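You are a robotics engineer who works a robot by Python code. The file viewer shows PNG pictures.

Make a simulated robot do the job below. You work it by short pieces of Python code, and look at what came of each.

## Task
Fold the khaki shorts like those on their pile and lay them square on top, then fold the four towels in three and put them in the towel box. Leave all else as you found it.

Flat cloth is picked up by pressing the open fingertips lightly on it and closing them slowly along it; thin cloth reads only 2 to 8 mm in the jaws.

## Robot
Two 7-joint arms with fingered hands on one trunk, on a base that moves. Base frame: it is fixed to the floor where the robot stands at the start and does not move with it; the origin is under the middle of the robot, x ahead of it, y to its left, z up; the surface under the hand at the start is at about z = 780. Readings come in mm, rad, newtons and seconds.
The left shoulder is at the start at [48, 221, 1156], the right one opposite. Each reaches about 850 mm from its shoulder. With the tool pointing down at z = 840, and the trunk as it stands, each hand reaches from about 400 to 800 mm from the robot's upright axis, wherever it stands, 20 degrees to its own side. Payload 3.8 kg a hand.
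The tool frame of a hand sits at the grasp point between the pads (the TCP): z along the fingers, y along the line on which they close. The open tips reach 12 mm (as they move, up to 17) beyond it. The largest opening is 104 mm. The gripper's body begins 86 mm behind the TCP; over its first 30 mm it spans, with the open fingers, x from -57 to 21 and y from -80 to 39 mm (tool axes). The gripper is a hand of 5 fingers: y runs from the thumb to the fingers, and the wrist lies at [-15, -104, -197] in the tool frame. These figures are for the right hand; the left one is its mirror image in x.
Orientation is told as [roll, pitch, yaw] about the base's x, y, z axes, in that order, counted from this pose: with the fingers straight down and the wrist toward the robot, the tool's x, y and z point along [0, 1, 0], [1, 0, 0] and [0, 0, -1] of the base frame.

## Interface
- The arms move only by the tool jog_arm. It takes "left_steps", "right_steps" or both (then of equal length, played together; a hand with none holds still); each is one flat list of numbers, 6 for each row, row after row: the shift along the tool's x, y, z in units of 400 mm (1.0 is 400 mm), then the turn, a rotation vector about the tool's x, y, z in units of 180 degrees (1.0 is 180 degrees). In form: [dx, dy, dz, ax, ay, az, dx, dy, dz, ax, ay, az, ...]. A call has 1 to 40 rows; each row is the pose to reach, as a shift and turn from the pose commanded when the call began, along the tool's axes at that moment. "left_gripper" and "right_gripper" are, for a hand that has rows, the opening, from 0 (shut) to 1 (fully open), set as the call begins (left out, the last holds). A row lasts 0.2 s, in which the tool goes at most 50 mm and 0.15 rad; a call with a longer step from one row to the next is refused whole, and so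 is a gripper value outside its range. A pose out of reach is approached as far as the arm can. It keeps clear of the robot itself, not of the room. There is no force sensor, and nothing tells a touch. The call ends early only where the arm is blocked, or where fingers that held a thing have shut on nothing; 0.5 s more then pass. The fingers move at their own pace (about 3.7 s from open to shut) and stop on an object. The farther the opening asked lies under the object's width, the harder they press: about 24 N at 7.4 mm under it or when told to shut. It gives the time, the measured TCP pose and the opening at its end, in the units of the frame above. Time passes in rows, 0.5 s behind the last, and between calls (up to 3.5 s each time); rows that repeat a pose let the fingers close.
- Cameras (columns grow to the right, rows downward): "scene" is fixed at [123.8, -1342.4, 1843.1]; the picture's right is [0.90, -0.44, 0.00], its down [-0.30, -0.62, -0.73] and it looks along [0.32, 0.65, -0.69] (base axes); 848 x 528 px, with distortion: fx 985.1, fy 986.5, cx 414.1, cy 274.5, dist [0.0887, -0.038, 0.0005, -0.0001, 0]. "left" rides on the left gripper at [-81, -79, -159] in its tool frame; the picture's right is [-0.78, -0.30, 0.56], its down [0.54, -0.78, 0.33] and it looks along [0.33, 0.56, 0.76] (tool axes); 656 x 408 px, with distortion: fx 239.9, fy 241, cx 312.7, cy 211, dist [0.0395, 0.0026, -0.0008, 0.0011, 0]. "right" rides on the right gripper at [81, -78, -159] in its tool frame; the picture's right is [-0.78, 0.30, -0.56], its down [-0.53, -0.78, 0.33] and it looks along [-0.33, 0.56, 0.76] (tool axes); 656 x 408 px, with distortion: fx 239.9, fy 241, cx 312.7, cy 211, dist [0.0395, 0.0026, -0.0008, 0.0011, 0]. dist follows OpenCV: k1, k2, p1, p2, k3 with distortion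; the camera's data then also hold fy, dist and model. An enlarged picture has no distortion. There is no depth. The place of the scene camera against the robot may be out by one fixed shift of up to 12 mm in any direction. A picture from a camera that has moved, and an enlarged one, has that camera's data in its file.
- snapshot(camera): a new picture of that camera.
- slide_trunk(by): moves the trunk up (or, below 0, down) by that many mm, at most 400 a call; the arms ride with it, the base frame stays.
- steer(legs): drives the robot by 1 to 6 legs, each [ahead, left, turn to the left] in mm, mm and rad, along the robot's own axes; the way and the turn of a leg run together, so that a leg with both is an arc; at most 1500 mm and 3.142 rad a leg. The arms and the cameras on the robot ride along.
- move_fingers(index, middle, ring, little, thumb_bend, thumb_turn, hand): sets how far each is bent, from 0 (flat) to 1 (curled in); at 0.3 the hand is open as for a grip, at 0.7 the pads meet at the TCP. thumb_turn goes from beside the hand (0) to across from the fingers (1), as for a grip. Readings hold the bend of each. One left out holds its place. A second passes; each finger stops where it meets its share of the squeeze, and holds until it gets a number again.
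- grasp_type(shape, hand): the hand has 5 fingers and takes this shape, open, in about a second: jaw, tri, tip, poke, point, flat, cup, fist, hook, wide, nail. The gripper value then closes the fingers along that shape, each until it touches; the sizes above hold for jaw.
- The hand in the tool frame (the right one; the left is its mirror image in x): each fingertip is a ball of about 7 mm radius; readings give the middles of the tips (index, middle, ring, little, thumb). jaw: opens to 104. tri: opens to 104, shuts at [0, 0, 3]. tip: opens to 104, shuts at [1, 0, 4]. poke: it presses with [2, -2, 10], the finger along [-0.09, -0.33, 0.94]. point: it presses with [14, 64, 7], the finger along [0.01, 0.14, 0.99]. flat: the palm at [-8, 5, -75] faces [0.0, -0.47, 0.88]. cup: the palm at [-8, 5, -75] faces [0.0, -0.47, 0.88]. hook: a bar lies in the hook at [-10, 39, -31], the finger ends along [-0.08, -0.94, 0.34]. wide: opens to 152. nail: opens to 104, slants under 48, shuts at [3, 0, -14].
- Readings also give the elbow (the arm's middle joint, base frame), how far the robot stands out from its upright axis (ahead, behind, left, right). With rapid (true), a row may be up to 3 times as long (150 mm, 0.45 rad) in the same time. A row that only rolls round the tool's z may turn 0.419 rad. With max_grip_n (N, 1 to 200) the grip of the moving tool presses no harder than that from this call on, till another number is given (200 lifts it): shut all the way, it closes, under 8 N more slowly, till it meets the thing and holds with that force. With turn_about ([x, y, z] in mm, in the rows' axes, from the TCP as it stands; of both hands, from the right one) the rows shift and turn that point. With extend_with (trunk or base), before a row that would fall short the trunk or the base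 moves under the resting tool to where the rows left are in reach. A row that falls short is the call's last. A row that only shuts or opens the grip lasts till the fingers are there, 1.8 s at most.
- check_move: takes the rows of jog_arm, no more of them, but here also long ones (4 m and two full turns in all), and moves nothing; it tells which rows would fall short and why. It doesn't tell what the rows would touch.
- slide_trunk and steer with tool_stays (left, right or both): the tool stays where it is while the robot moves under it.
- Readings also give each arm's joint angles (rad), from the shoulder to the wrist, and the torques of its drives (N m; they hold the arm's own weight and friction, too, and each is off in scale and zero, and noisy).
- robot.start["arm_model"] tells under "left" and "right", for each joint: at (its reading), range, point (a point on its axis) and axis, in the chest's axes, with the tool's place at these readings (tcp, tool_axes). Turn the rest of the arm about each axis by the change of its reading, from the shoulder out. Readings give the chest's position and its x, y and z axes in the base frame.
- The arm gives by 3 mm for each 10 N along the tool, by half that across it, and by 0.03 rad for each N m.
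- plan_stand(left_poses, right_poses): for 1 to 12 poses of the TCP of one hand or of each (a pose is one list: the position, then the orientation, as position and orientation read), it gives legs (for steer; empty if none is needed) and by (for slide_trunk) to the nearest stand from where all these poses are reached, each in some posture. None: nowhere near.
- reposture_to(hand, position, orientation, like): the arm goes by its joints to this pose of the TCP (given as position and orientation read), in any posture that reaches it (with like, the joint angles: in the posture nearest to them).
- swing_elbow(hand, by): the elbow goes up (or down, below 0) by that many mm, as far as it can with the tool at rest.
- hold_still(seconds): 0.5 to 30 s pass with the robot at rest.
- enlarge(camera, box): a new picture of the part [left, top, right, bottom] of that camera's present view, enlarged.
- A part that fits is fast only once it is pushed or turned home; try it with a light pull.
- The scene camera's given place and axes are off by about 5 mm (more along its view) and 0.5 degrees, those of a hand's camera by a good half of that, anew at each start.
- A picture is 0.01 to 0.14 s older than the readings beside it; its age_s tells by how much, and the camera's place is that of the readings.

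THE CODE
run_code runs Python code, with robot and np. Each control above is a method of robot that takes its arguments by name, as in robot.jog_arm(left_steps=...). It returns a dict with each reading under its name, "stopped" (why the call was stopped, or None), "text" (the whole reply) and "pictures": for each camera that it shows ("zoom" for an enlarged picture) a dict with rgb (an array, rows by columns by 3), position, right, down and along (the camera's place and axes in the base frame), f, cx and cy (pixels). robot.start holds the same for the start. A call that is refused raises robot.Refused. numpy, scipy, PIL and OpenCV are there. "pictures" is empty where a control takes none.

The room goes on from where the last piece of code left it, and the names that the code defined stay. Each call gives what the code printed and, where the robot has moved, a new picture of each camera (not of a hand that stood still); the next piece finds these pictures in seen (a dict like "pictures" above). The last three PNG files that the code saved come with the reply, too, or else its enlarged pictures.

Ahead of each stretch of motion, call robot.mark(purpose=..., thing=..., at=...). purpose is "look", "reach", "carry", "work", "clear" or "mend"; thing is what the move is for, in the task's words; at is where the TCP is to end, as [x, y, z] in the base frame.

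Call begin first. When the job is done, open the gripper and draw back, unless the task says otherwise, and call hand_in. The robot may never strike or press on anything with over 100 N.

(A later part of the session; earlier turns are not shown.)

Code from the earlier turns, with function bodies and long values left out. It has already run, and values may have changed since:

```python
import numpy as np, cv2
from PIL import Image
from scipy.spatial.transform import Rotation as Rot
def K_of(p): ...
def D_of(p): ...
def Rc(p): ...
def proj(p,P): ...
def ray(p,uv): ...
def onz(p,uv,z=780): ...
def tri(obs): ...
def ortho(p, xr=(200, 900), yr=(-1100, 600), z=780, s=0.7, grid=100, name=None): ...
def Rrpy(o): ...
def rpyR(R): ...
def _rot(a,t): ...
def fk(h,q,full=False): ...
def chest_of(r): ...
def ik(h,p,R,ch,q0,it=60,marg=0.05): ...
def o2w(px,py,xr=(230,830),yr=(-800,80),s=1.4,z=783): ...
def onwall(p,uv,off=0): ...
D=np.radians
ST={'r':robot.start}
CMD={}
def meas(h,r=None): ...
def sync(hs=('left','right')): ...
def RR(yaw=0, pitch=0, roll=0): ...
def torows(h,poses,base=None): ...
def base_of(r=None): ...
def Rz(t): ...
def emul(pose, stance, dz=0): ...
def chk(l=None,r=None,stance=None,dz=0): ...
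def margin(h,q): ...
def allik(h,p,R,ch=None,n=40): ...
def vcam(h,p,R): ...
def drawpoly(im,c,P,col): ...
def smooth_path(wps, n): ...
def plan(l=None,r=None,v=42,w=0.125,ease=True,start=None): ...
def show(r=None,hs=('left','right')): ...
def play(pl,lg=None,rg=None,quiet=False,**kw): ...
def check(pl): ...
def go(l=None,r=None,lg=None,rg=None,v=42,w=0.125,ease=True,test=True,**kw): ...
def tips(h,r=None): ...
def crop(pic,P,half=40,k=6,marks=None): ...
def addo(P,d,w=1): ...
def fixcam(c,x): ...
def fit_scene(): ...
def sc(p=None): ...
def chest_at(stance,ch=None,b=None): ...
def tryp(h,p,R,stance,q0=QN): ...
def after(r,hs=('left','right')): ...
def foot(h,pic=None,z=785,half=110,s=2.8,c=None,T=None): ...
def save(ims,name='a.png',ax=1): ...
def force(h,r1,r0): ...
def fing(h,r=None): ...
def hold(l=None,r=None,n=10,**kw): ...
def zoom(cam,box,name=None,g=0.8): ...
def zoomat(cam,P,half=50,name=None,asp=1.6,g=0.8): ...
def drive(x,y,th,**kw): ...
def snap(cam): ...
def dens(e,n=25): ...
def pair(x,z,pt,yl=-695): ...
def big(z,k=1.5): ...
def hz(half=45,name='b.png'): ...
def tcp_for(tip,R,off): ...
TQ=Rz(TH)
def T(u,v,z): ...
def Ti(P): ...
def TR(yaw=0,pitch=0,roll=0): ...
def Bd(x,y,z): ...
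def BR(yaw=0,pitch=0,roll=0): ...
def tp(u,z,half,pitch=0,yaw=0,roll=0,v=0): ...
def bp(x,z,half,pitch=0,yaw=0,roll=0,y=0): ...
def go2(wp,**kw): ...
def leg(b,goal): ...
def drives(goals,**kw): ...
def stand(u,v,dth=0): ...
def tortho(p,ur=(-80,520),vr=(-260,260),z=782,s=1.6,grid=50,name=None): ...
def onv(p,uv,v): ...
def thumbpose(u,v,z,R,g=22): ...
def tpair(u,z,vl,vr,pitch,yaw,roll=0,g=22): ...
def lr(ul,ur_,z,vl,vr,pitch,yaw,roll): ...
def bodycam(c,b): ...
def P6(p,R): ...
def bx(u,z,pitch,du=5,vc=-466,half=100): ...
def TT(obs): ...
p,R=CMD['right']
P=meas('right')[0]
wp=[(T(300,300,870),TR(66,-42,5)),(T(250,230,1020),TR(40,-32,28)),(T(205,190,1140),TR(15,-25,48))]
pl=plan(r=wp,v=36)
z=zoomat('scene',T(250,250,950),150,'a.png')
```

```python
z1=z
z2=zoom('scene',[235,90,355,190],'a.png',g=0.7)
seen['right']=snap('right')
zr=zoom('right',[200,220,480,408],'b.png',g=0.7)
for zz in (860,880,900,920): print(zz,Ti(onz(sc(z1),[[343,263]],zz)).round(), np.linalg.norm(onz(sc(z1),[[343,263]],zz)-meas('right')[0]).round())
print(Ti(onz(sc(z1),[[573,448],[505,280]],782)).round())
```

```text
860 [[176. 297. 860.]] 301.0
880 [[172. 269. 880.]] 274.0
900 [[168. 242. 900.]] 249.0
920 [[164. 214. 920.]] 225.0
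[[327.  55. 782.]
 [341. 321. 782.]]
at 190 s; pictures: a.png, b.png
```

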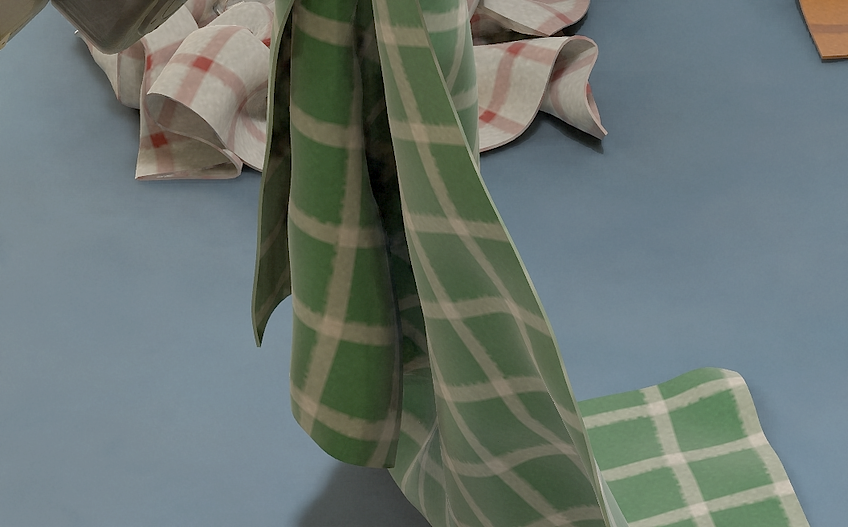

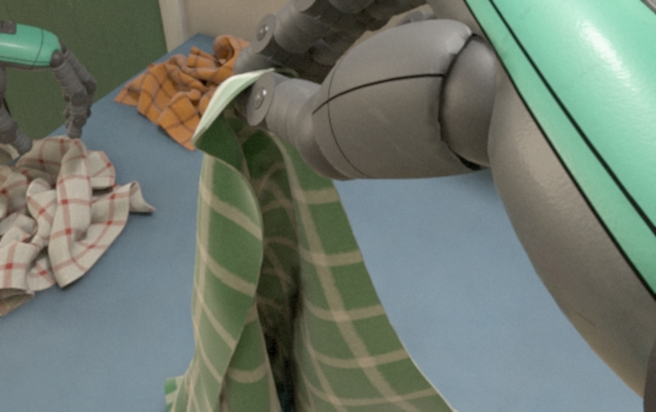

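```python
def HS(h,yaw,down=0,tw=0):
    # handshake pose in table frame: fingers point along yaw, dipped by 'down'; tw = twist toward palm-down (deg)
    s=1 if h=='left' else -1
    z=np.array([1.,0,0]);y=np.array([0,s*1.,0]);R=np.column_stack([np.cross(y,z),y,z])
    R=Rot.from_rotvec([s*D(tw),0,0]).as_matrix()@R
    return Rz(D(yaw-6.8))@Rot.from_rotvec([0,D(down),0]).as_matrix()@R
for st in [stand(-290,380),stand(-330,200),stand(-330,100),stand(-330,50,15)]:
    print('stand',np.round(st,2))
    for yaw in (-20,0,20,40):
        print(yaw,end=' ');tryp('left',T(190,250,960),HS('left',yaw,10,20),st,ST['r']['left_joint angles'])
    for yaw in (-40,-70,-100):
        print('R',yaw,end=' ');tryp('right',T(205,190,1200),TR(yaw,-25,48),st,ST['r']['right_joint angles'])
```

```text
stand [ 3.4030e+01  1.3166e+02 -1.2000e-01]
-20 left [495. -54. 960.] err 0.1 0.0 [ 0.1  -0.33 -0.91  1.61 -1.74 -1.13  2.48] elb [ 56. 105. 883.] wr [ 257. -148.  945.]
0 left [495. -54. 960.] err 0.2 0.0 [ 0.65 -0.35 -1.26  1.23 -1.3  -1.91  2.59] elb [184.  93. 927.] wr [ 277. -223.  945.]
20 left [495. -54. 960.] err 48.7 0.17 [ 0.57 -0.35 -1.14  1.24 -1.48 -1.96  2.54] elb [169.  94. 917.] wr [ 296. -209.  940.]
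40 left [495. -54. 960.] err 97.8 0.36 [ 0.47 -0.35 -0.99  1.27 -1.69 -1.96  2.48] elb [149.  96. 907.] wr [ 315. -187.  935.]
R -40 right [ 503. -116. 1200.] err 0.8 0.0 [ 1.09  1.08 -0.47  2.46  0.58 -1.5   1.74] elb [ 181. -474. 1088.] wr [ 284. -216. 1266.]
R -70 right [ 503. -116. 1200.] err 0.0 0.0 [ 2.32  0.87 -1.76  2.33  0.76 -1.95  2.49] elb [ 219. -426. 1270.] wr [ 298. -107. 1265.]
R -100 right [ 503. -116. 1200.] err 179.4 0.91 [ 0.09  2.52 -0.42  2.46  2.81  1.17  0.47] elb [  82. -403. 1381.] wr [ 279. -341. 1125.]
stand [-27.   -42.33  -0.12]
-20 left [495. -54. 960.] err 0.0 0.0 [-0.2  -0.35 -0.42  2.04 -1.68 -0.48  2.33] elb [-18. 109. 889.] wr [297.  32. 945.]
0 left [495. -54. 960.] err 0.0 0.0 [ 0.07 -0.22 -0.64  1.81 -1.74 -1.18  2.44] elb [ 53. 139. 871.] wr [317. -43. 945.]
20 left [495. -54. 960.] err 0.0 0.0 [ 0.33 -0.31 -0.71  1.48 -1.77 -1.66  2.49] elb [122. 113. 890.] wr [ 361. -107.  945.]
40 left [495. -54. 960.] err 19.6 0.08 [ 0.52 -0.35 -0.68  1.23 -1.74 -1.96  2.53] elb [169. 102. 914.] wr [ 407. -124.  944.]
R -40 right [ 503. -116. 1200.] err 0.1 0.0 [ 1.43  0.41 -0.97  2.13  0.18 -1.79  1.82] elb [ 316. -318. 1095.] wr [ 323.  -36. 1265.]
R -70 right [ 503. -116. 1200.] err 0.0 0.0 [ 1.04 -0.31 -0.71  1.81 -0.98 -1.95  1.36] elb [ 273. -115. 1003.] wr [ 338.   73. 1265.]
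R -100 right [ 503. -116. 1200.] err 47.5 0.19 [ 1.02 -0.35 -0.7   1.56 -1.33 -1.96  1.52] elb [ 267. -105. 1001.] wr [ 394.  103. 1222.]
stand [-3.8840e+01 -1.4163e+02 -1.2000e-01]
-20 left [495. -54. 960.] err 0.1 0.0 [-0.24 -0.34 -0.15  2.19 -1.13 -0.26  1.9 ] elb [-26. 118. 888.] wr [297. 132. 945.]
0 left [495. -54. 960.] err 0.0 0.0 [-0.1  -0.22 -0.39  2.03 -1.69 -0.87  2.4 ] elb [  8. 145. 872.] wr [317.  57. 945.]
20 left [495. -54. 960.] err 0.1 0.0 [ 0.18 -0.17 -0.54  1.77 -1.73 -1.45  2.44] elb [ 84. 155. 869.] wr [361.  -7. 945.]
40 left [495. -54. 960.] err 0.0 0.0 [ 0.45 -0.25 -0.56  1.42 -1.75 -1.88  2.48] elb [157. 133. 895.] wr [424. -52. 945.]
R -40 right [ 503. -116. 1200.] err 0.0 0.0 [ 1.51  0.1  -1.09  1.88  0.07 -1.84  1.87] elb [ 335. -226. 1110.] wr [ 323.   64. 1265.]
R -70 right [ 503. -116. 1200.] err 20.9 0.08 [ 1.19 -0.35 -0.88  1.55 -0.81 -1.96  1.62] elb [ 286. -101. 1038.] wr [ 344.  147. 1246.]
R -100 right [ 503. -116. 1200.] err 84.0 0.34 [ 1.1  -0.35 -0.85  1.43 -1.15 -1.96  1.69] elb [ 276. -102. 1018.] wr [ 387.  148. 1200.]
stand [-4.4760e+01 -1.9128e+02  1.4000e-01]
-20 left [495. -54. 960.] err 0.0 0.0 [-0.08 -0.28 -0.23  2.04 -0.61 -0.24  1.44] elb [ 15. 132. 875.] wr [334.  99. 945.]
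0 left [495. -54. 960.] err 0.0 0.0 [-0.05 -0.35 -0.39  1.92 -1.69 -0.61  2.36] elb [ 23. 109. 882.] wr [334.  21. 945.]
20 left [495. -54. 960.] err 0.0 0.0 [ 0.21 -0.26 -0.6   1.66 -1.72 -1.26  2.47] elb [ 93. 129. 878.] wr [360. -52. 945.]
40 left [495. -54. 960.] err 0.0 0.0 [ 0.49 -0.35 -0.64  1.28 -1.72 -1.73  2.55] elb [162. 103. 910.] wr [ 409. -111.  945.]
R -40 right [ 503. -116. 1200.] err 0.2 0.0 [ 1.22  0.01 -0.82  1.93 -0.39 -1.94  1.55] elb [ 312. -206. 1034.] wr [ 341.   26. 1265.]
R -70 right [ 503. -116. 1200.] err 18.3 0.07 [ 1.1  -0.35 -0.71  1.57 -1.11 -1.96  1.51] elb [ 277. -105. 1018.] wr [ 384.  106. 1248.]
R -100 right [ 503. -116. 1200.] err 77.9 0.31 [ 1.06 -0.35 -0.64  1.41 -1.43 -1.96  1.61] elb [ 274. -106. 1011.] wr [ 438.  101. 1208.]
at 190 s; pictures: none, as the robot has not moved
```

```python
st0=base_of(); st1=stand(-330,150)
for yaw in (-35,-45,-55):
  for roll,pit in ((48,-25),(48,-40),(35,-25),(60,-25)):
    print(yaw,roll,pit)
    q=tryp('right',T(230,190,1270),TR(yaw,pit,roll),st0,ST['r']['right_joint angles']);tryp('right',T(230,190,1270),TR(yaw,pit,roll),st1,q)
wl=[(T(250,560,980),None)]
Rl=HS('left',5,10,20)
pl=plan(l=[(T(170,560,1050),Rl)],r=[(T(230,190,1270),TR(-45,-25,48))],v=40)
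print(len(pl['left']))
print(robot.check_move(left_steps=torows('left',pl['left']),right_steps=torows('right',pl['right']))['text'])
tryp('left',T(170,560,1050),Rl,st0,ST['r']['left_joint angles'])
```

```text
-35 48 -25
right [ 528. -119. 1270.] err 0.1 0.0 [ 1.35  1.02 -0.51  2.26  0.78 -1.46  1.59] elb [ 207. -464. 1120.] wr [ 306. -236. 1335.]
right [ 528. -119. 1270.] err 0.0 0.0 [ 1.67  0.29 -0.99  1.87  0.35 -1.69  1.79] elb [ 332. -282. 1159.] wr [ 351.   -5. 1335.]
-35 48 -40
right [ 528. -119. 1270.] err 0.1 0.0 [ 1.18  1.06 -0.46  2.37  0.52 -1.32  1.53] elb [ 191. -470. 1098.] wr [ 297. -229. 1295.]
right [ 528. -119. 1270.] err 0.1 0.0 [ 1.55  0.27 -1.    1.95  0.05 -1.62  1.63] elb [ 331. -278. 1123.] wr [ 341.    2. 1295.]
-35 35 -25
right [ 528. -119. 1270.] err 0.0 0.0 [ 1.56  0.89 -0.67  2.17  0.75 -1.73  1.48] elb [ 242. -439. 1147.] wr [ 313. -203. 1364.]
right [ 528. -119. 1270.] err 0.0 0.0 [ 1.8   0.19 -1.04  1.71  0.44 -1.84  1.69] elb [ 333. -253. 1196.] wr [ 358.   29. 1364.]
-35 60 -25
right [ 528. -119. 1270.] err 0.0 0.0 [ 1.11  1.14 -0.36  2.32  0.77 -1.17  1.71] elb [ 168. -483. 1101.] wr [ 306. -262. 1303.]
right [ 528. -119. 1270.] err 0.1 0.0 [ 1.52  0.35 -0.93  1.98  0.24 -1.51  1.87] elb [ 325. -302. 1118.] wr [ 350.  -31. 1303.]
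-45 48 -25
right [ 528. -119. 1270.] err 0.0 0.0 [ 1.43  0.91 -0.61  2.27  0.6  -1.69  1.68] elb [ 236. -443. 1124.] wr [ 302. -199. 1335.]
right [ 528. -119. 1270.] err 0.0 0.0 [ 1.72  0.19 -1.04  1.79  0.25 -1.85  1.86] elb [ 336. -253. 1171.] wr [ 346.   32. 1335.]
-45 48 -40
right [ 528. -119. 1270.] err 0.1 0.0 [ 1.3   0.93 -0.6   2.38  0.33 -1.58  1.57] elb [ 225. -447. 1101.] wr [ 293. -191. 1295.]
right [ 528. -119. 1270.] err 0.0 0.0 [ 1.61  0.18 -1.07  1.86 -0.05 -1.8   1.67] elb [ 336. -249. 1139.] wr [ 338.   41. 1295.]
-45 35 -25
right [ 528. -119. 1270.] err 0.0 0.0 [ 1.62  0.79 -0.75  2.16  0.6  -1.92  1.57] elb [ 264. -417. 1156.] wr [ 314. -167. 1364.]
right [ 528. -119. 1270.] err 0.0 0.0 [ 1.99  0.15 -1.24  1.6   0.57 -1.91  1.9 ] elb [ 323. -240. 1244.] wr [ 359.   64. 1364.]
-45 60 -25
right [ 528. -119. 1270.] err 0.0 0.0 [ 1.22  1.02 -0.47  2.36  0.56 -1.43  1.81] elb [ 201. -464. 1099.] wr [ 297. -225. 1303.]
right [ 528. -119. 1270.] err 0.1 0.0 [ 1.58  0.26 -1.    1.93  0.12 -1.7   1.94] elb [ 333. -275. 1132.] wr [ 341.    6. 1303.]
-55 48 -25
right [ 528. -119. 1270.] err 0.0 0.0 [ 1.51  0.8  -0.72  2.25  0.43 -1.91  1.74] elb [ 262. -418. 1133.] wr [ 304. -162. 1335.]
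right [ 528. -119. 1270.] err 0.1 0.0 [ 2.02  0.18 -1.34  1.68  0.51 -1.92  2.16] elb [ 321. -247. 1248.] wr [ 348.   69. 1335.]
-55 48 -40
right [ 528. -119. 1270.] err 0.1 0.0 [ 1.41  0.81 -0.75  2.34  0.16 -1.82  1.59] elb [ 255. -422. 1111.] wr [ 297. -152. 1295.]
right [ 528. -119. 1270.] err 0.1 0.0 [ 1.56  0.01 -1.03  1.74 -0.28 -1.93  1.59] elb [ 336. -202. 1124.] wr [ 341.   79. 1295.]
-55 35 -25
right [ 528. -119. 1270.] err 0.0 0.0 [ 2.    0.84 -1.18  2.11  0.74 -1.96  1.86] elb [ 247. -422. 1226.] wr [ 322. -133. 1364.]
right [ 528. -119. 1270.] err 0.1 0.0 [ 2.25  0.08 -1.53  1.47  0.86 -1.9   2.13] elb [ 295. -218. 1307.] wr [ 366.   98. 1364.]
-55 60 -25
right [ 528. -119. 1270.] err 0.2 0.0 [ 1.33  0.9  -0.6   2.36  0.38 -1.69  1.86] elb [ 234. -441. 1103.] wr [ 294. -186. 1303.]
right [ 528. -119. 1270.] err 0.0 0.0 [ 1.63  0.16 -1.06  1.84  0.02 -1.87  1.99] elb [ 337. -244. 1145.] wr [ 339.   45. 1303.]
18
every row is in reach
left fingertips at the last pose, as now bent (base frame): [[519.0, 275.0, 1062.0], [517.0, 281.0, 1047.0], [510.0, 287.0, 1032.0], [496.0, 295.0, 1022.0], [512.0, 233.0, 1041.0]]
right fingertips at the last pose, as now bent (base frame): [[537.0, -115.0, 1273.0], [528.0, -122.0, 1262.0], [520.0, -136.0, 1251.0], [506.0, -149.0, 1250.0], [529.0, -112.0, 1268.0]]
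left [ 512.  256. 1050.] err 0.1 0.0 [ 0.01  0.09 -0.6   2.38 -1.46 -1.32  2.1 ] elb [ 35. 229. 860.] wr [ 262.   68. 1035.]
at 193 s; pictures: scene
```

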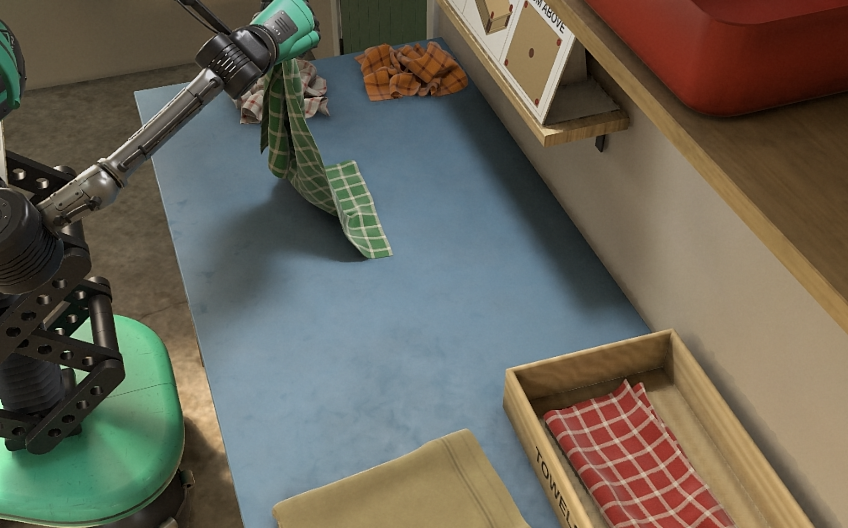

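```python
robot.mark(purpose='work',thing='green towel',at=list(T(230,190,1270)))
go(l=[(T(170,530,1050),HS('left',0,10,20))],r=[(T(230,190,1270),TR(-45,-25,54))],v=40,lg=0.45)
if not ST['bad']:
    robot.mark(purpose='reach',thing='green towel',at=list(T(130,300,1050)))
    drives([stand(-330,150)],tool_stays='right')
    show()
```

```text
left [ 508.5  226.3 1049.5] [-79.4 -19.6  79.5] err [-0.1  0.2 -0.5] w 46.4 q [ 0.09  0.18 -0.7   2.38 -1.38 -1.4   2.12] elb [124. 379. 861.]
right [ 528.5 -117.5 1270.9] [ 53.7 -25.2 -51.6] err [0.6 1.1 0.9] w 0.0 q [ 1.36  0.97 -0.57  2.31  0.59 -1.57  1.74] elb [ 203. -346. 1115.]
t 197.4 base [38.2, 132.0, -0.117] chest [44.4, 130.5, 1157.8] stopped None
asked [-32.918 -91.982  -0.119] got [-36.8, -91.6, -0.127] None t 202.9
left [ 437.     4.8 1050. ] [-79.3 -19.6  79.3] err [2.5 7.  0. ] w 46.4 q [ 0.09  0.18 -0.7   2.38 -1.38 -1.4   2.12] elb [ 52. 158. 862.]
right [ 529.3 -114.3 1270.6] [ 53.9 -25.1 -51.7] err [0. 0. 0.] w 0.0 q [ 1.66  0.23 -1.04  1.86  0.2  -1.77  1.92] elb [ 267. -392. 1157.]
t 202.9 base [-36.8, -91.6, -0.127] chest [-27.5, -89.6, 1158.6] stopped None
at 203 s; pictures: scene, right, left
```

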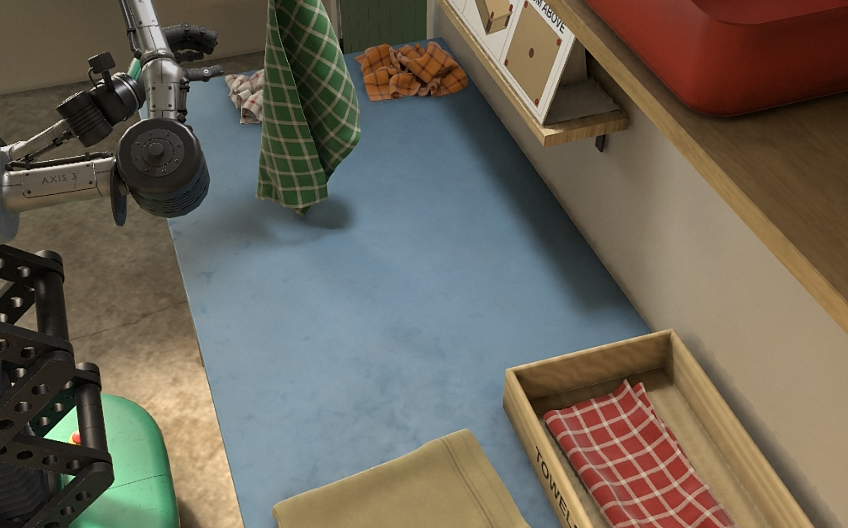

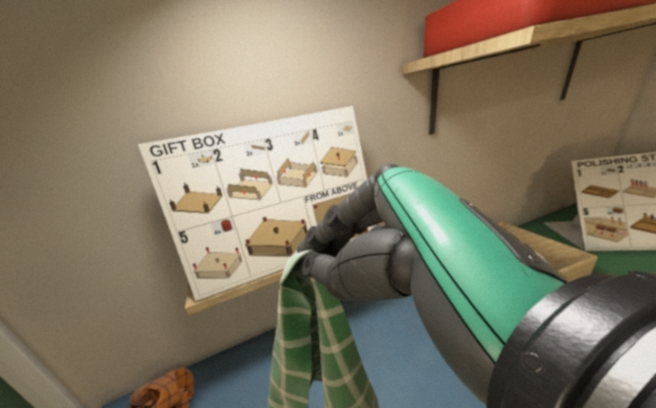

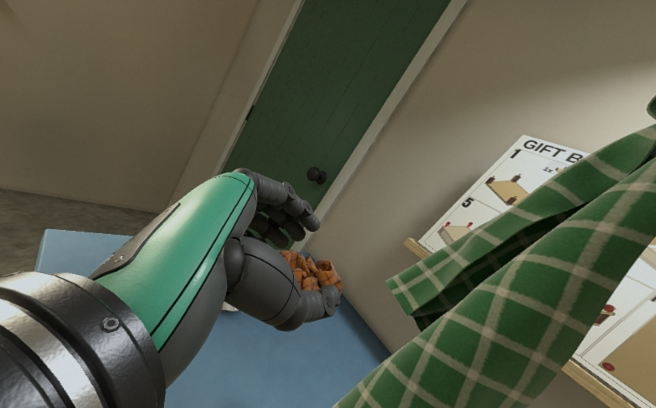

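```python
sync()
zl=zoom('left',[360,100,656,380],'a.png',g=0.65)
zs=zoom('scene',[170,0,410,150],'b.png',g=0.7)
zr=zoom('right',[220,240,440,408],'c.png',g=0.7)
```

```text
at 204 s; pictures: a.png, b.png, c.png
```

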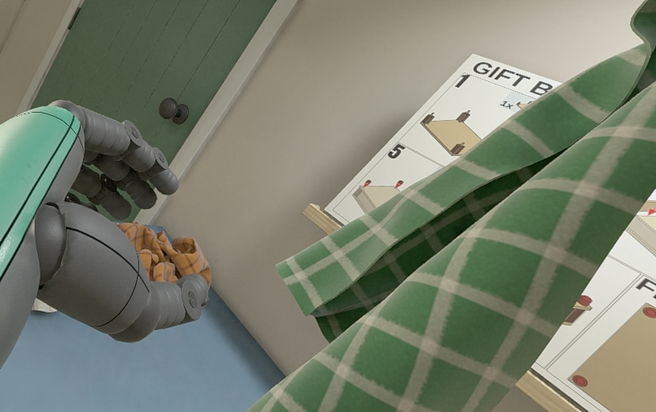

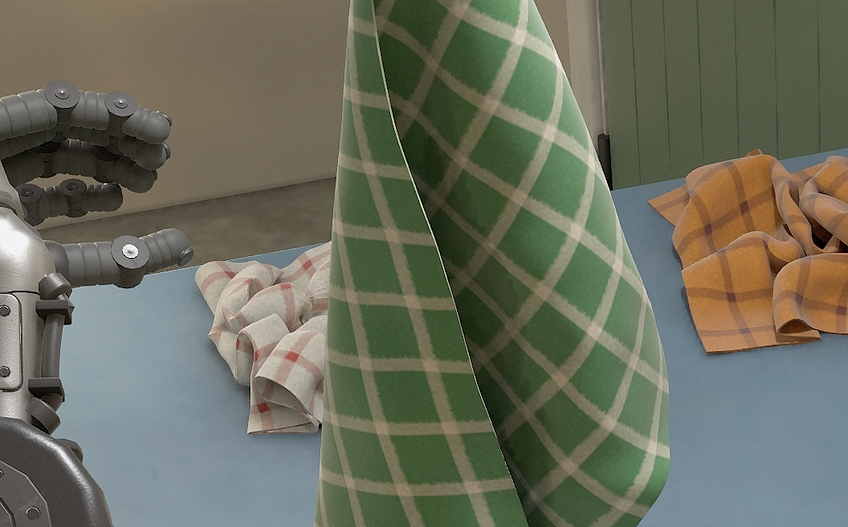

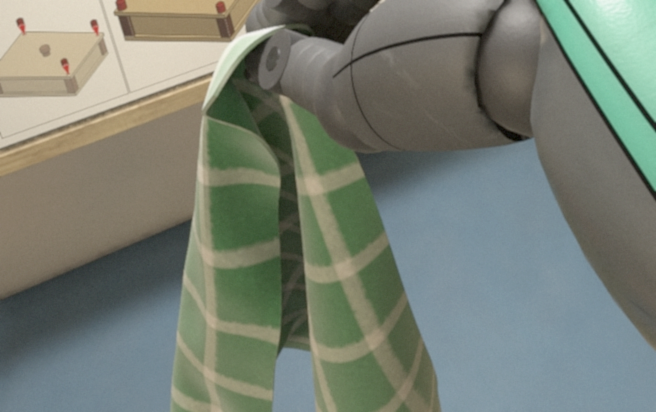

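```python
zl1=zoom('left',[366,215,526,335],None,g=0.6)
zl2=zoom('left',[496,85,656,245],None,g=0.6)
save([zl1['g'],zl2['g']],'a.png')
print(zl1['g'].shape,zl2['g'].shape)
print(TT([(zl,(632,25)),(zr,(203,108))]))
print(Ti(zl['position']),Ti(zr['position']),Ti(meas('right')[0]),Ti(meas('left')[0]))
```

```text
(412, 656, 3) (412, 656, 3)
([234.6, 223.3, 1252.6], [1.8, 1.8])
[[ -23.46848043  201.03542082 1127.4       ]] [[  76.79328553  234.34110032 1381.5       ]] [[ 230.90566015  194.4077059  1270.6       ]] [[ 125.15303112  301.74121164 1050.        ]]
at 204 s; pictures: a.png
```

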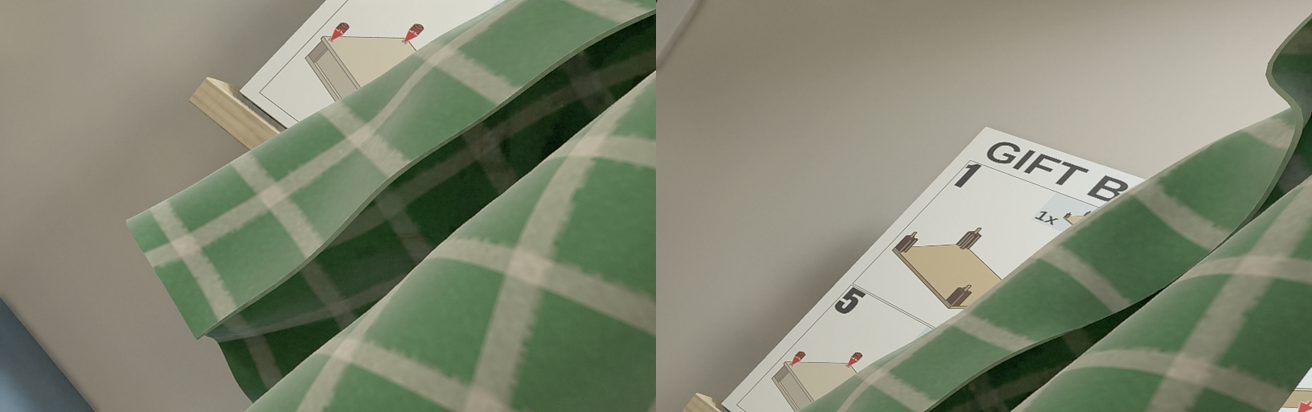

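```python
A=[]
for a,b in (((627,145),(280,178)),((559,240),(278,247)),((466,306),(277,332))):
    r_=TT([(zl2,a),(zr,b)]);print(r_);A.append(r_[0])
A=np.array(A);print(np.linalg.norm(np.diff(A,axis=0),axis=1))
def along(pic,uv,P0,d):
    c=Ti(pic['position'])[0];r=ray(pic,[uv])[0]@TQ;r/=np.linalg.norm(r);t0=(P0-c)@r;h2=d*d-np.sum((c+t0*r-P0)**2)
    return c+r*(t0-np.sqrt(max(h2,0))),c+r*(t0+np.sqrt(max(h2,0))),h2
for d in (170,180,190):
    print(d,along(zl1,(197,337),A[2],d))
c=Ti(zl1['position'])[0]
for uv in [(620,15),(505,97),(402,166),(313,245),(222,312),(197,337),(127,222)]:
    r=ray(zl1,[uv])[0]@TQ
    print(uv,[ (c+r*(u-c[0])/r[0]).round().tolist() for u in (220,240,260)])
```

```text
([217.0, 208.5, 1229.8], [3.3, 3.3])
([215.6, 209.6, 1203.2], [1.3, 1.3])
([206.1, 215.5, 1178.2], [3.4, 3.4])
[26.65951988 27.3872233 ]
170 (array([  56.57329371,  215.60479355, 1097.31889514]), array([ 259.42418547,  252.52814116, 1021.08396642]), np.float64(12080.89556085442))
180 (array([  42.81436491,  213.10036428, 1102.48974229]), array([ 273.18311426,  255.03257043, 1015.91311927]), np.float64(15580.89556085442))
190 (array([  29.86574924,  210.74342992, 1107.35605954]), array([ 286.13172993,  257.38950479, 1011.04680203]), np.float64(19280.89556085442))
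(620, 15) [[220.0, 225.0, 1160.0], [240.0, 227.0, 1163.0], [260.0, 229.0, 1166.0]]
(505, 97) [[220.0, 230.0, 1133.0], [240.0, 233.0, 1133.0], [260.0, 235.0, 1133.0]]
(402, 166) [[220.0, 236.0, 1106.0], [240.0, 239.0, 1104.0], [260.0, 242.0, 1102.0]]
(313, 245) [[220.0, 239.0, 1076.0], [240.0, 242.0, 1072.0], [260.0, 246.0, 1068.0]]
(222, 312) [[220.0, 245.0, 1046.0], [240.0, 248.0, 1039.0], [260.0, 252.0, 1033.0]]
(197, 337) [[220.0, 245.0, 1036.0], [240.0, 249.0, 1028.0], [260.0, 253.0, 1021.0]]
(127, 222) [[220.0, 279.0, 1045.0], [240.0, 286.0, 1039.0], [260.0, 292.0, 1032.0]]
at 204 s; pictures: none, as the robot has not moved
```

```python
def rays(pic,uvs):
    c=Ti(pic['position'])[0]; return c,ray(pic,uvs)@TQ
c,rs=rays(zl,[(250,410),(330,345),(400,290),(470,225),(480,410),(530,370),(590,270)])
for r in rs: print([(c+r*(u-c[0])/r[0]).round().tolist() for u in (160,180,200)])
c,rs=rays(sc(zs),[(350,10),(338,170),(328,350),(318,520),(378,10),(400,150),(455,300),(520,510),(668,400)])
for r in rs: print([(c+r*(v-c[1])/r[1]).round().tolist() for v in (130,160,190)])
```

```text
[[160.0, 225.0, 1001.0], [180.0, 228.0, 987.0], [200.0, 230.0, 974.0]]
[[160.0, 219.0, 1057.0], [180.0, 221.0, 1049.0], [200.0, 223.0, 1041.0]]
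[[160.0, 214.0, 1096.0], [180.0, 216.0, 1093.0], [200.0, 217.0, 1090.0]]
[[160.0, 212.0, 1133.0], [180.0, 214.0, 1134.0], [200.0, 215.0, 1135.0]]
[[160.0, 173.0, 1081.0], [180.0, 170.0, 1076.0], [200.0, 167.0, 1071.0]]
[[160.0, 173.0, 1103.0], [180.0, 170.0, 1100.0], [200.0, 167.0, 1098.0]]
[[160.0, 181.0, 1141.0], [180.0, 179.0, 1142.0], [200.0, 177.0, 1144.0]]
[[187.0, 130.0, 1212.0], [193.0, 160.0, 1196.0], [198.0, 190.0, 1180.0]]
[[175.0, 130.0, 1146.0], [180.0, 160.0, 1128.0], [185.0, 190.0, 1111.0]]
[[163.0, 130.0, 1066.0], [167.0, 160.0, 1046.0], [172.0, 190.0, 1027.0]]
[[149.0, 130.0, 985.0], [153.0, 160.0, 963.0], [158.0, 190.0, 942.0]]
[[198.0, 130.0, 1210.0], [204.0, 160.0, 1194.0], [209.0, 190.0, 1178.0]]
[[201.0, 130.0, 1150.0], [206.0, 160.0, 1132.0], [212.0, 190.0, 1115.0]]
[[217.0, 130.0, 1078.0], [222.0, 160.0, 1059.0], [228.0, 190.0, 1040.0]]
[[236.0, 130.0, 969.0], [242.0, 160.0, 947.0], [249.0, 190.0, 925.0]]
[[304.0, 130.0, 1010.0], [312.0, 160.0, 989.0], [320.0, 190.0, 968.0]]
at 204 s; pictures: none, as the robot has not moved
```

```python
RL=HS('left',8,8,12)
robot.mark(purpose='reach',thing='green towel',at=list(T(260,266,1054)))
zl_prev=zl1
go(l=[(T(200,266,1058),RL)],v=28,lg=0.4)
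print(Ti(tips('left')).round())
seen['left']=snap('left')
zl3=zoomat('left',T(240,255,1050),70,'a.png',g=0.6)
```

```text
left [ 507.5  -40.  1058.1] [-81.7 -12.   89.6] err [ 0.4 -0.4  0.1] w 42.5 q [ 0.48  0.02 -0.76  1.97 -1.34 -1.66  2.27] elb [155.  97. 885.]
t 204.8 base [-36.8, -91.6, -0.127] chest [-27.0, -90.2, 1158.5] stopped None
[[ 202.  292. 1070.]
 [ 200.  295. 1053.]
 [ 194.  298. 1037.]
 [ 179.  302. 1025.]
 [ 207.  237. 1052.]]
at 205 s; pictures: scene, left, a.png
```

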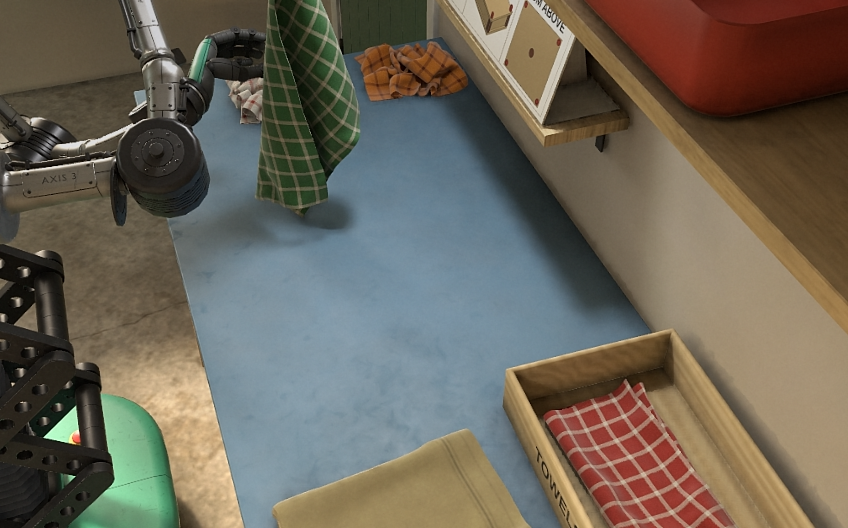

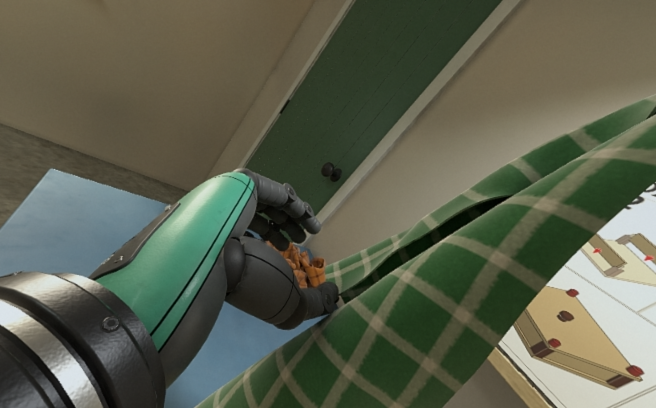

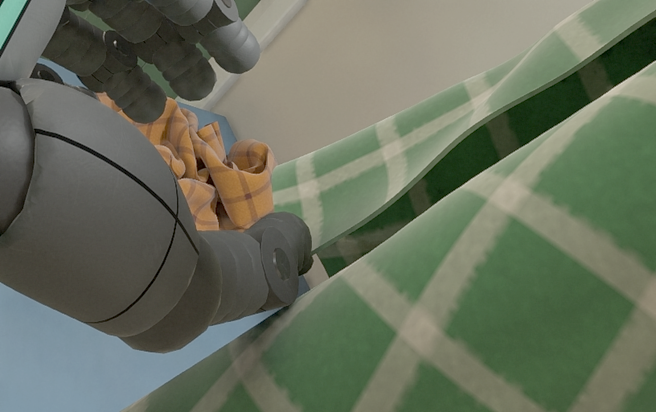

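```python
for n,a,b in (('s5 edge',(505,97),(588,57)),('s6 edge',(402,166),(488,118)),('s7 edge',(313,245),(401,192)),('x8',(182,243),(308,190)),('x7',(272,193),(391,148)),('x6',(365,131),(482,98)),('fold',(127,222),(274,167))):
    print(n,TT([(zl1,a),(zl3,b)]))
```

```text
s5 edge ([228.0, 231.2, 1132.9], [0.2, 0.2])
s6 edge ([230.5, 238.0, 1105.4], [0.6, 0.6])
s7 edge ([234.6, 241.7, 1073.6], [0.3, 0.3])
x8 ([244.1, 269.4, 1044.2], [0.9, 0.9])
x7 ([245.1, 259.8, 1074.8], [0.3, 0.3])
x6 ([247.0, 252.4, 1104.9], [0.4, 0.4])
fold ([246.6, 287.1, 1035.4], [1.1, 1.1])
at 205 s; pictures: none, as the robot has not moved
```

```python
RL=HS('left',19,6,10)
go(l=[(T(216,249,1056),HS('left',15,7,11)),(T(246,254,1055),RL)],v=14,lg=0.32)
print(Ti(tips('left')).round())
seen['left']=snap('left')
zl4=zoomat('left',meas('left')[0],60,'a.png',g=0.6)
```

```text
left [ 552.4  -57.  1054.8] [-84.2 -10.  101.1] err [ 1.1 -0.1 -0.2] w 33.5 q [ 0.76 -0.04 -0.84  1.57 -1.27 -1.88  2.48] elb [220.  69. 930.]
t 207.0 base [-36.8, -91.6, -0.127] chest [-27.7, -89.9, 1159.2] stopped None
[[ 245.  277. 1064.]
 [ 242.  279. 1048.]
 [ 236.  280. 1031.]
 [ 222.  281. 1018.]
 [ 257.  231. 1050.]]
at 207 s; pictures: scene, left, a.png
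```

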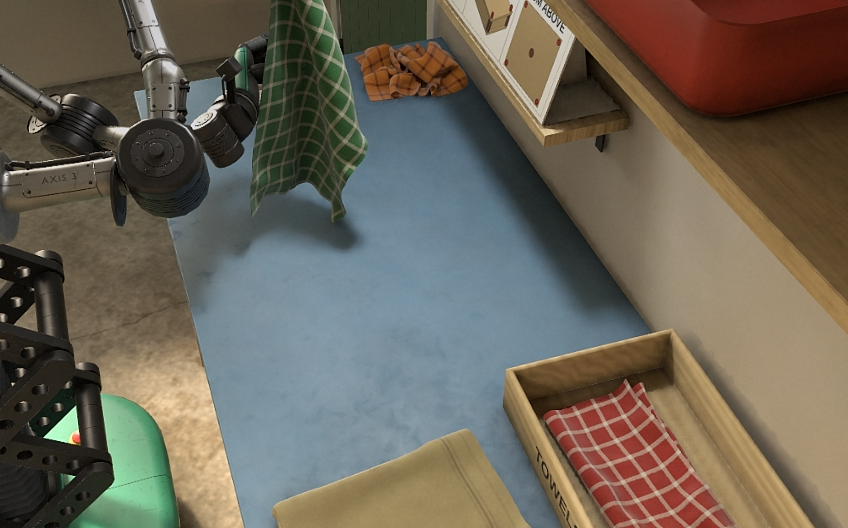

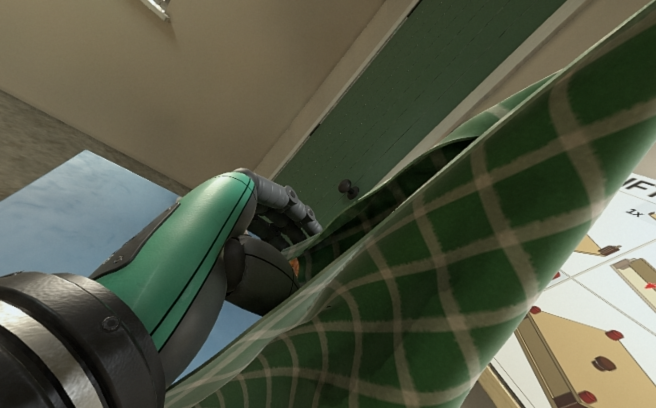

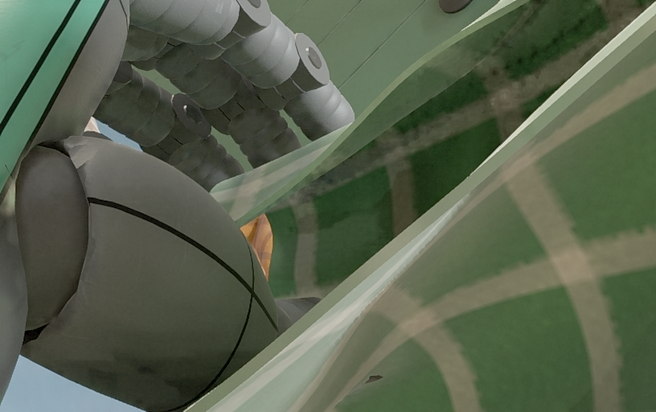

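```python
seen['left']=snap('left')
zl4=zoomat('left',meas('left')[0],36,'a.png',g=0.55)
c,rs=rays(zl4,[(328,206)])
p,R=meas('left')
im=zl4['g'].copy()
for X in list(tips('left'))+[p]:
    u=proj(zl4,X)[0];cv2.circle(im,(int(u[0]),int(u[1])),5,(255,0,0),1)
for P in [T(234,244,1056),T(234,248,1030),T(247,287,1035),T(247,283,1056),T(234.6,241.7,1073.6)]:
    u=proj(zl4,P)[0];cv2.circle(im,(int(u[0]),int(u[1])),4,(0,0,255),-1)
Image.fromarray(im).save('a.png')
zr=zoom('right',[220,260,440,408],'b.png',g=0.7)
```

```text
at 210 s; pictures: a.png, b.png
```

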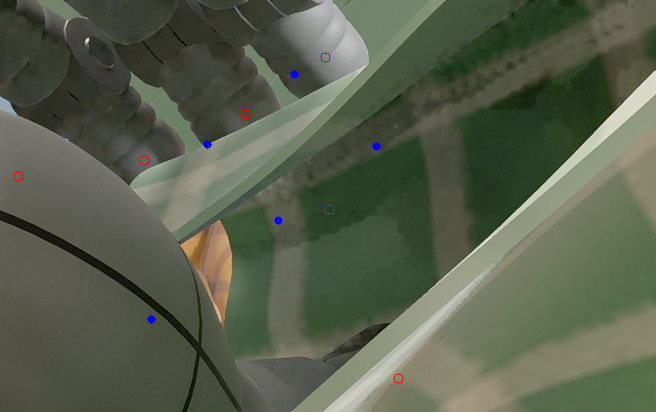

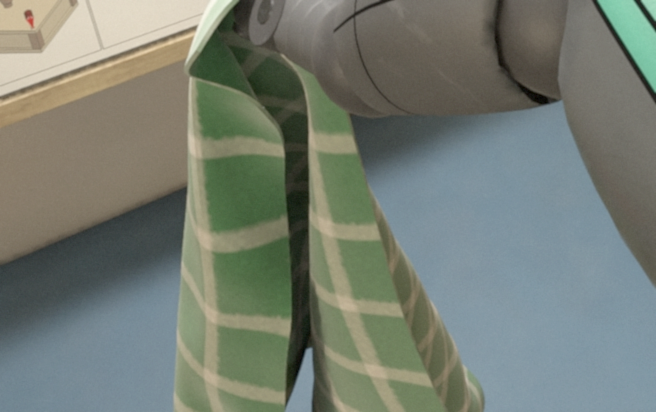

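```python
hold(l=(T(242,258,1054),RL),n=7,lg=0)
fing('left')
seen['left']=snap('left')
zl4=zoomat('left',meas('left')[0],45,'a.png',g=0.6)
```

```text
left [ 547.8  -52.5 1054. ] [-84.1 -10.  101. ] err [-0. -0.  0.] w 0.0 q [ 0.74 -0.02 -0.84  1.6  -1.28 -1.88  2.47] elb [217.  74. 926.]
t 211.8 base [-36.8, -91.6, -0.127] chest [-27.8, -89.9, 1159.1] stopped None
  left w 0.0 bend [0.68, 0.7, 0.72, 0.72, 0.7, 1.0] tips [[-6, 5, 5], [12, 4, 4], [28, 0, 0], [42, 2, -12], [0, -9, 5]]
at 212 s; pictures: scene, left, a.png
```

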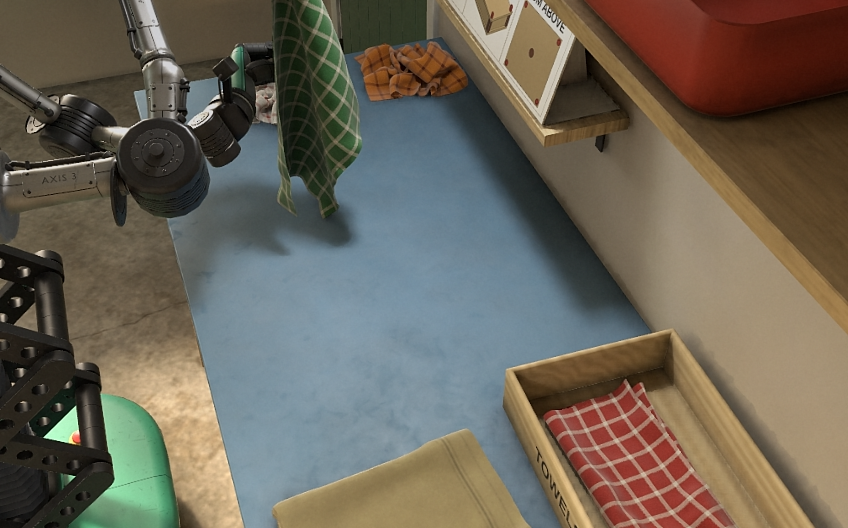

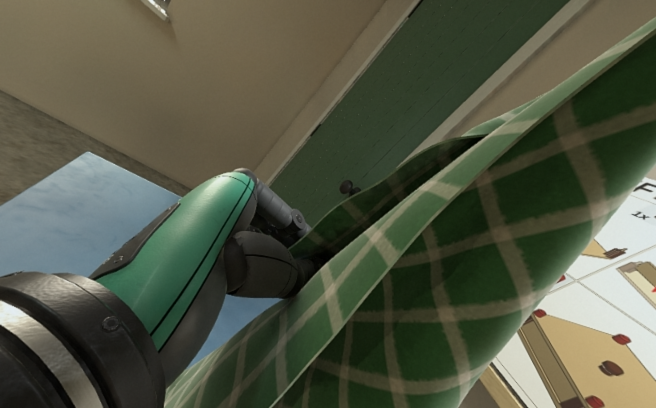

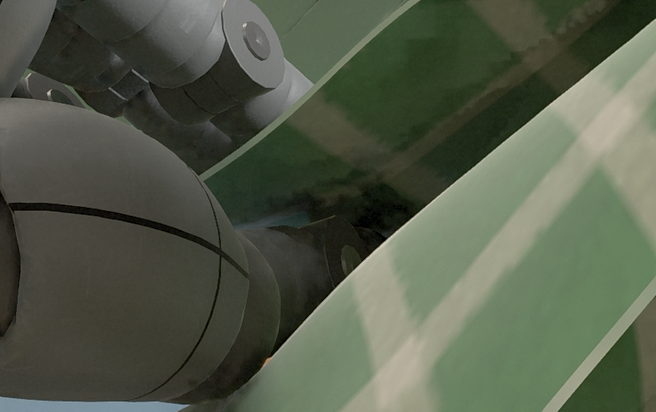

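```python
VC=150
def gp(u,z,half,L,Rr,v=None):
    v=VC if v is None else v
    return (T(u,v+half,z),TR(*L)),(T(u,v-half,z),TR(*Rr))
wl=[(T(222,280,1110),HS('left',8,14,32)),(T(180,272,1195),HS('left',-4,30,62)),(T(140,VC+110,1255),TR(-10,-40,-18))]
wr=[(T(212,150,1280),TR(-32,-27,55)),(T(178,78,1275),TR(-14,-31,59)),(T(140,VC-110,1255),TR(0,-35,62))]
pl=plan(l=wl,r=wr,v=36)
print([round(np.linalg.norm(a[0]-b[0])) for a,b in zip(pl['left'],pl['right'])])
print(robot.check_move(left_steps=torows('left',pl['left']),right_steps=torows('right',pl['right']))['text'])
```

```text
[224, 221, 219, 216, 212, 209, 207, 207, 208, 209, 211, 212, 214, 216, 218, 220, 220]
every row is in reach
left fingertips at the last pose, as now bent (base frame): [[449.0, -48.0, 1256.0], [456.0, -32.0, 1251.0], [460.0, -15.0, 1248.0], [462.0, 2.0, 1255.0], [443.0, -39.0, 1247.0]]
right fingertips at the last pose, as now bent (base frame): [[424.0, -250.0, 1260.0], [424.0, -259.0, 1246.0], [434.0, -271.0, 1234.0], [436.0, -290.0, 1229.0], [417.0, -253.0, 1252.0]]
at 213 s; pictures: scene
```

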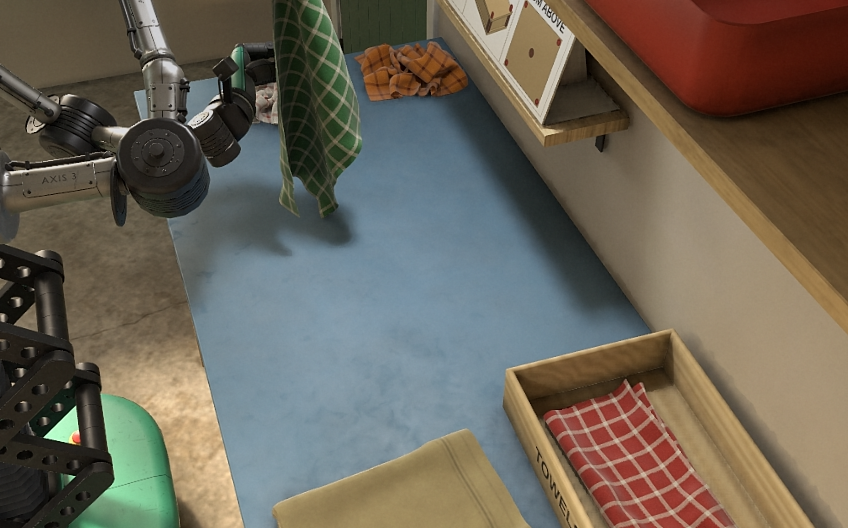

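```python
robot.mark(purpose='work',thing='green towel',at=list(wl[-1][0]))
play(pl)
for h in ('left','right'): seen[h]=snap(h)
```

```text
left [ 446.5  -38.2 1255.1] [-17.9 -40.  -17.1] err [-0.3  0.2  0.1] w 0.0 q [ 1.08  0.44 -0.15  2.34  0.73 -1.64  0.64] elb [ 285.  215. 1023.]
right [ 420.7 -257.3 1255. ] [ 62.  -35.   -6.8] err [-0.1 -0.4  0. ] w 0.0 q [ 0.97  1.3  -0.41  2.25  1.49 -0.43  1.  ] elb [  35. -600. 1113.]
t 217.2 base [-36.8, -91.6, -0.127] chest [-28.1, -89.9, 1159.3] stopped None
at 217 s; pictures: scene, right, left
```

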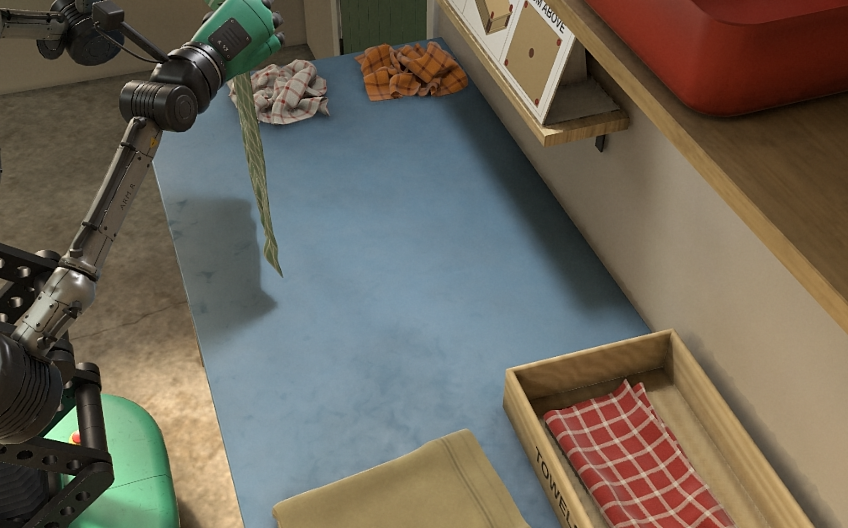

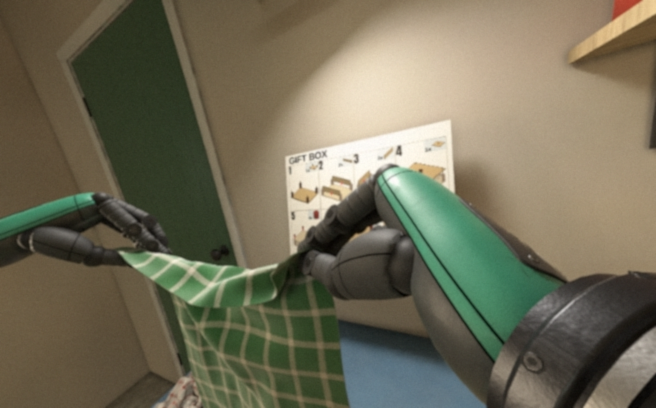

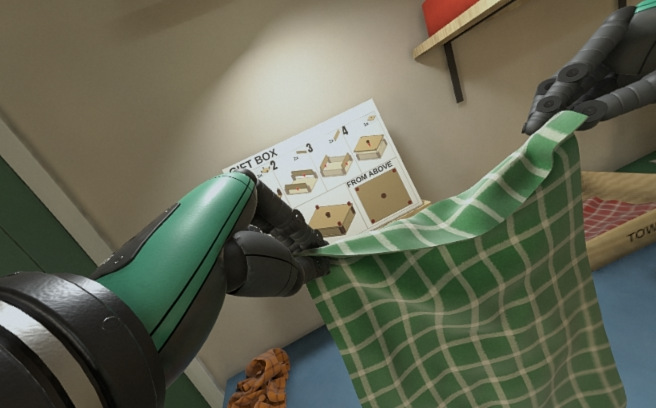

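```python
zl=zoom('left',[280,80,656,408],None,g=0.7)
zr=zoom('right',[100,220,380,408],None,g=0.7)
save([zl['g'],zr['g']],'a.png')
zs=zoom('scene',[130,60,450,300],'b.png')
print(zl['g'].shape)
```

```text
(412, 656, 3)
at 219 s; pictures: a.png, b.png
```

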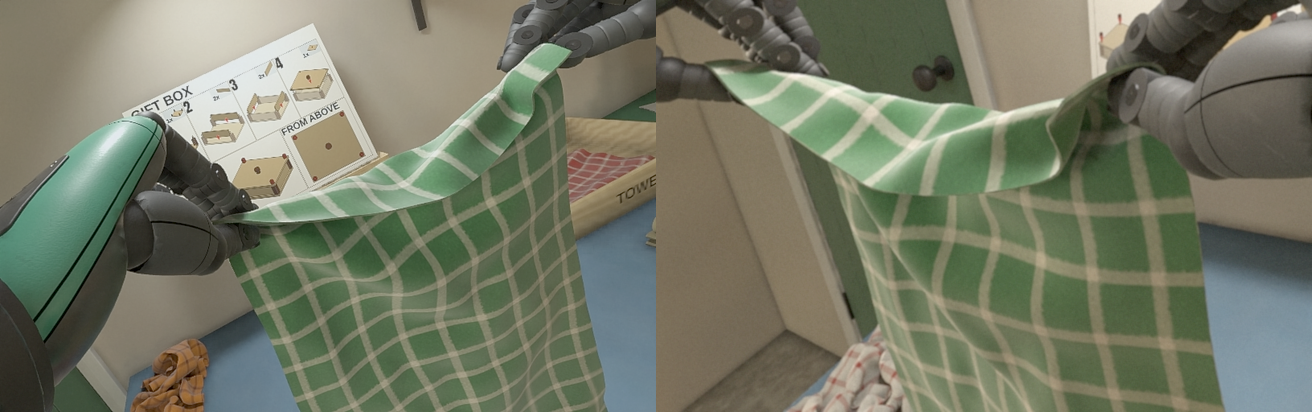

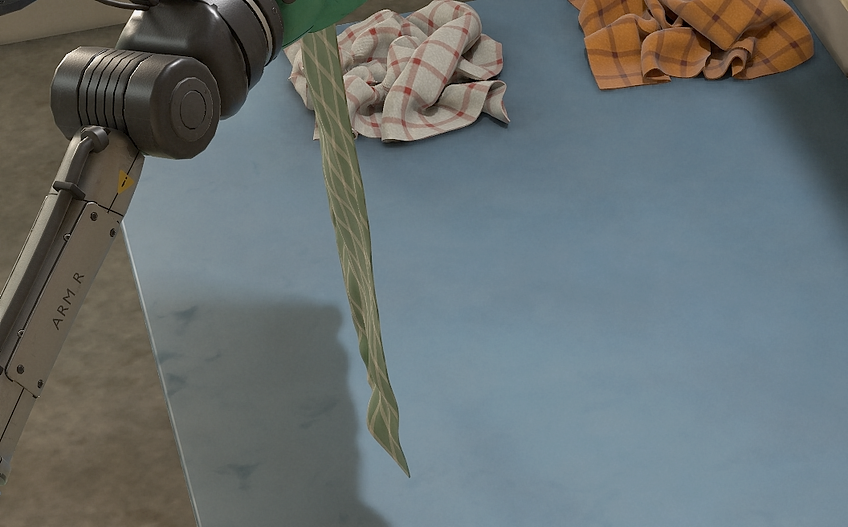

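```python
def onu(pic,uvs,u):
    c,rs=rays(pic,uvs);return np.array([c+r*(u-c[0])/r[0] for r in rs])
print(onu(zl,[(228,262),(298,408),(565,120),(607,400)],152).round())
print(onu(zr,[(178,172),(230,400),(535,180),(563,408)],152).round())
print(TT([(zl,(571,51)),(zr,(455,75))]))
c,rs=rays(sc(zs),[(409,477)])
for v in (10,20,30): print((c+rs[0]*(v-c[1])/rs[0][1]).round())
# sag of top fold
print(onu(zl,[(300,205),(400,160),(470,105)],145).round())
```

```text
[[ 152.  280. 1228.]
 [ 152.  286. 1081.]
 [ 152.   -3. 1198.]
 [ 152.  -10.  858.]]
[[ 152.  292. 1170.]
 [ 152.  331.  967.]
 [ 152.   31. 1209.]
 [ 152.   37. 1095.]]
([119.4, 33.4, 1265.8], [1.1, 1.1])
[141.  10. 832.]
[142.  20. 822.]
[144.  30. 813.]
[[ 145.  220. 1245.]
 [ 145.  144. 1239.]
 [ 145.   82. 1251.]]
at 219 s; pictures: none, as the robot has not moved
```

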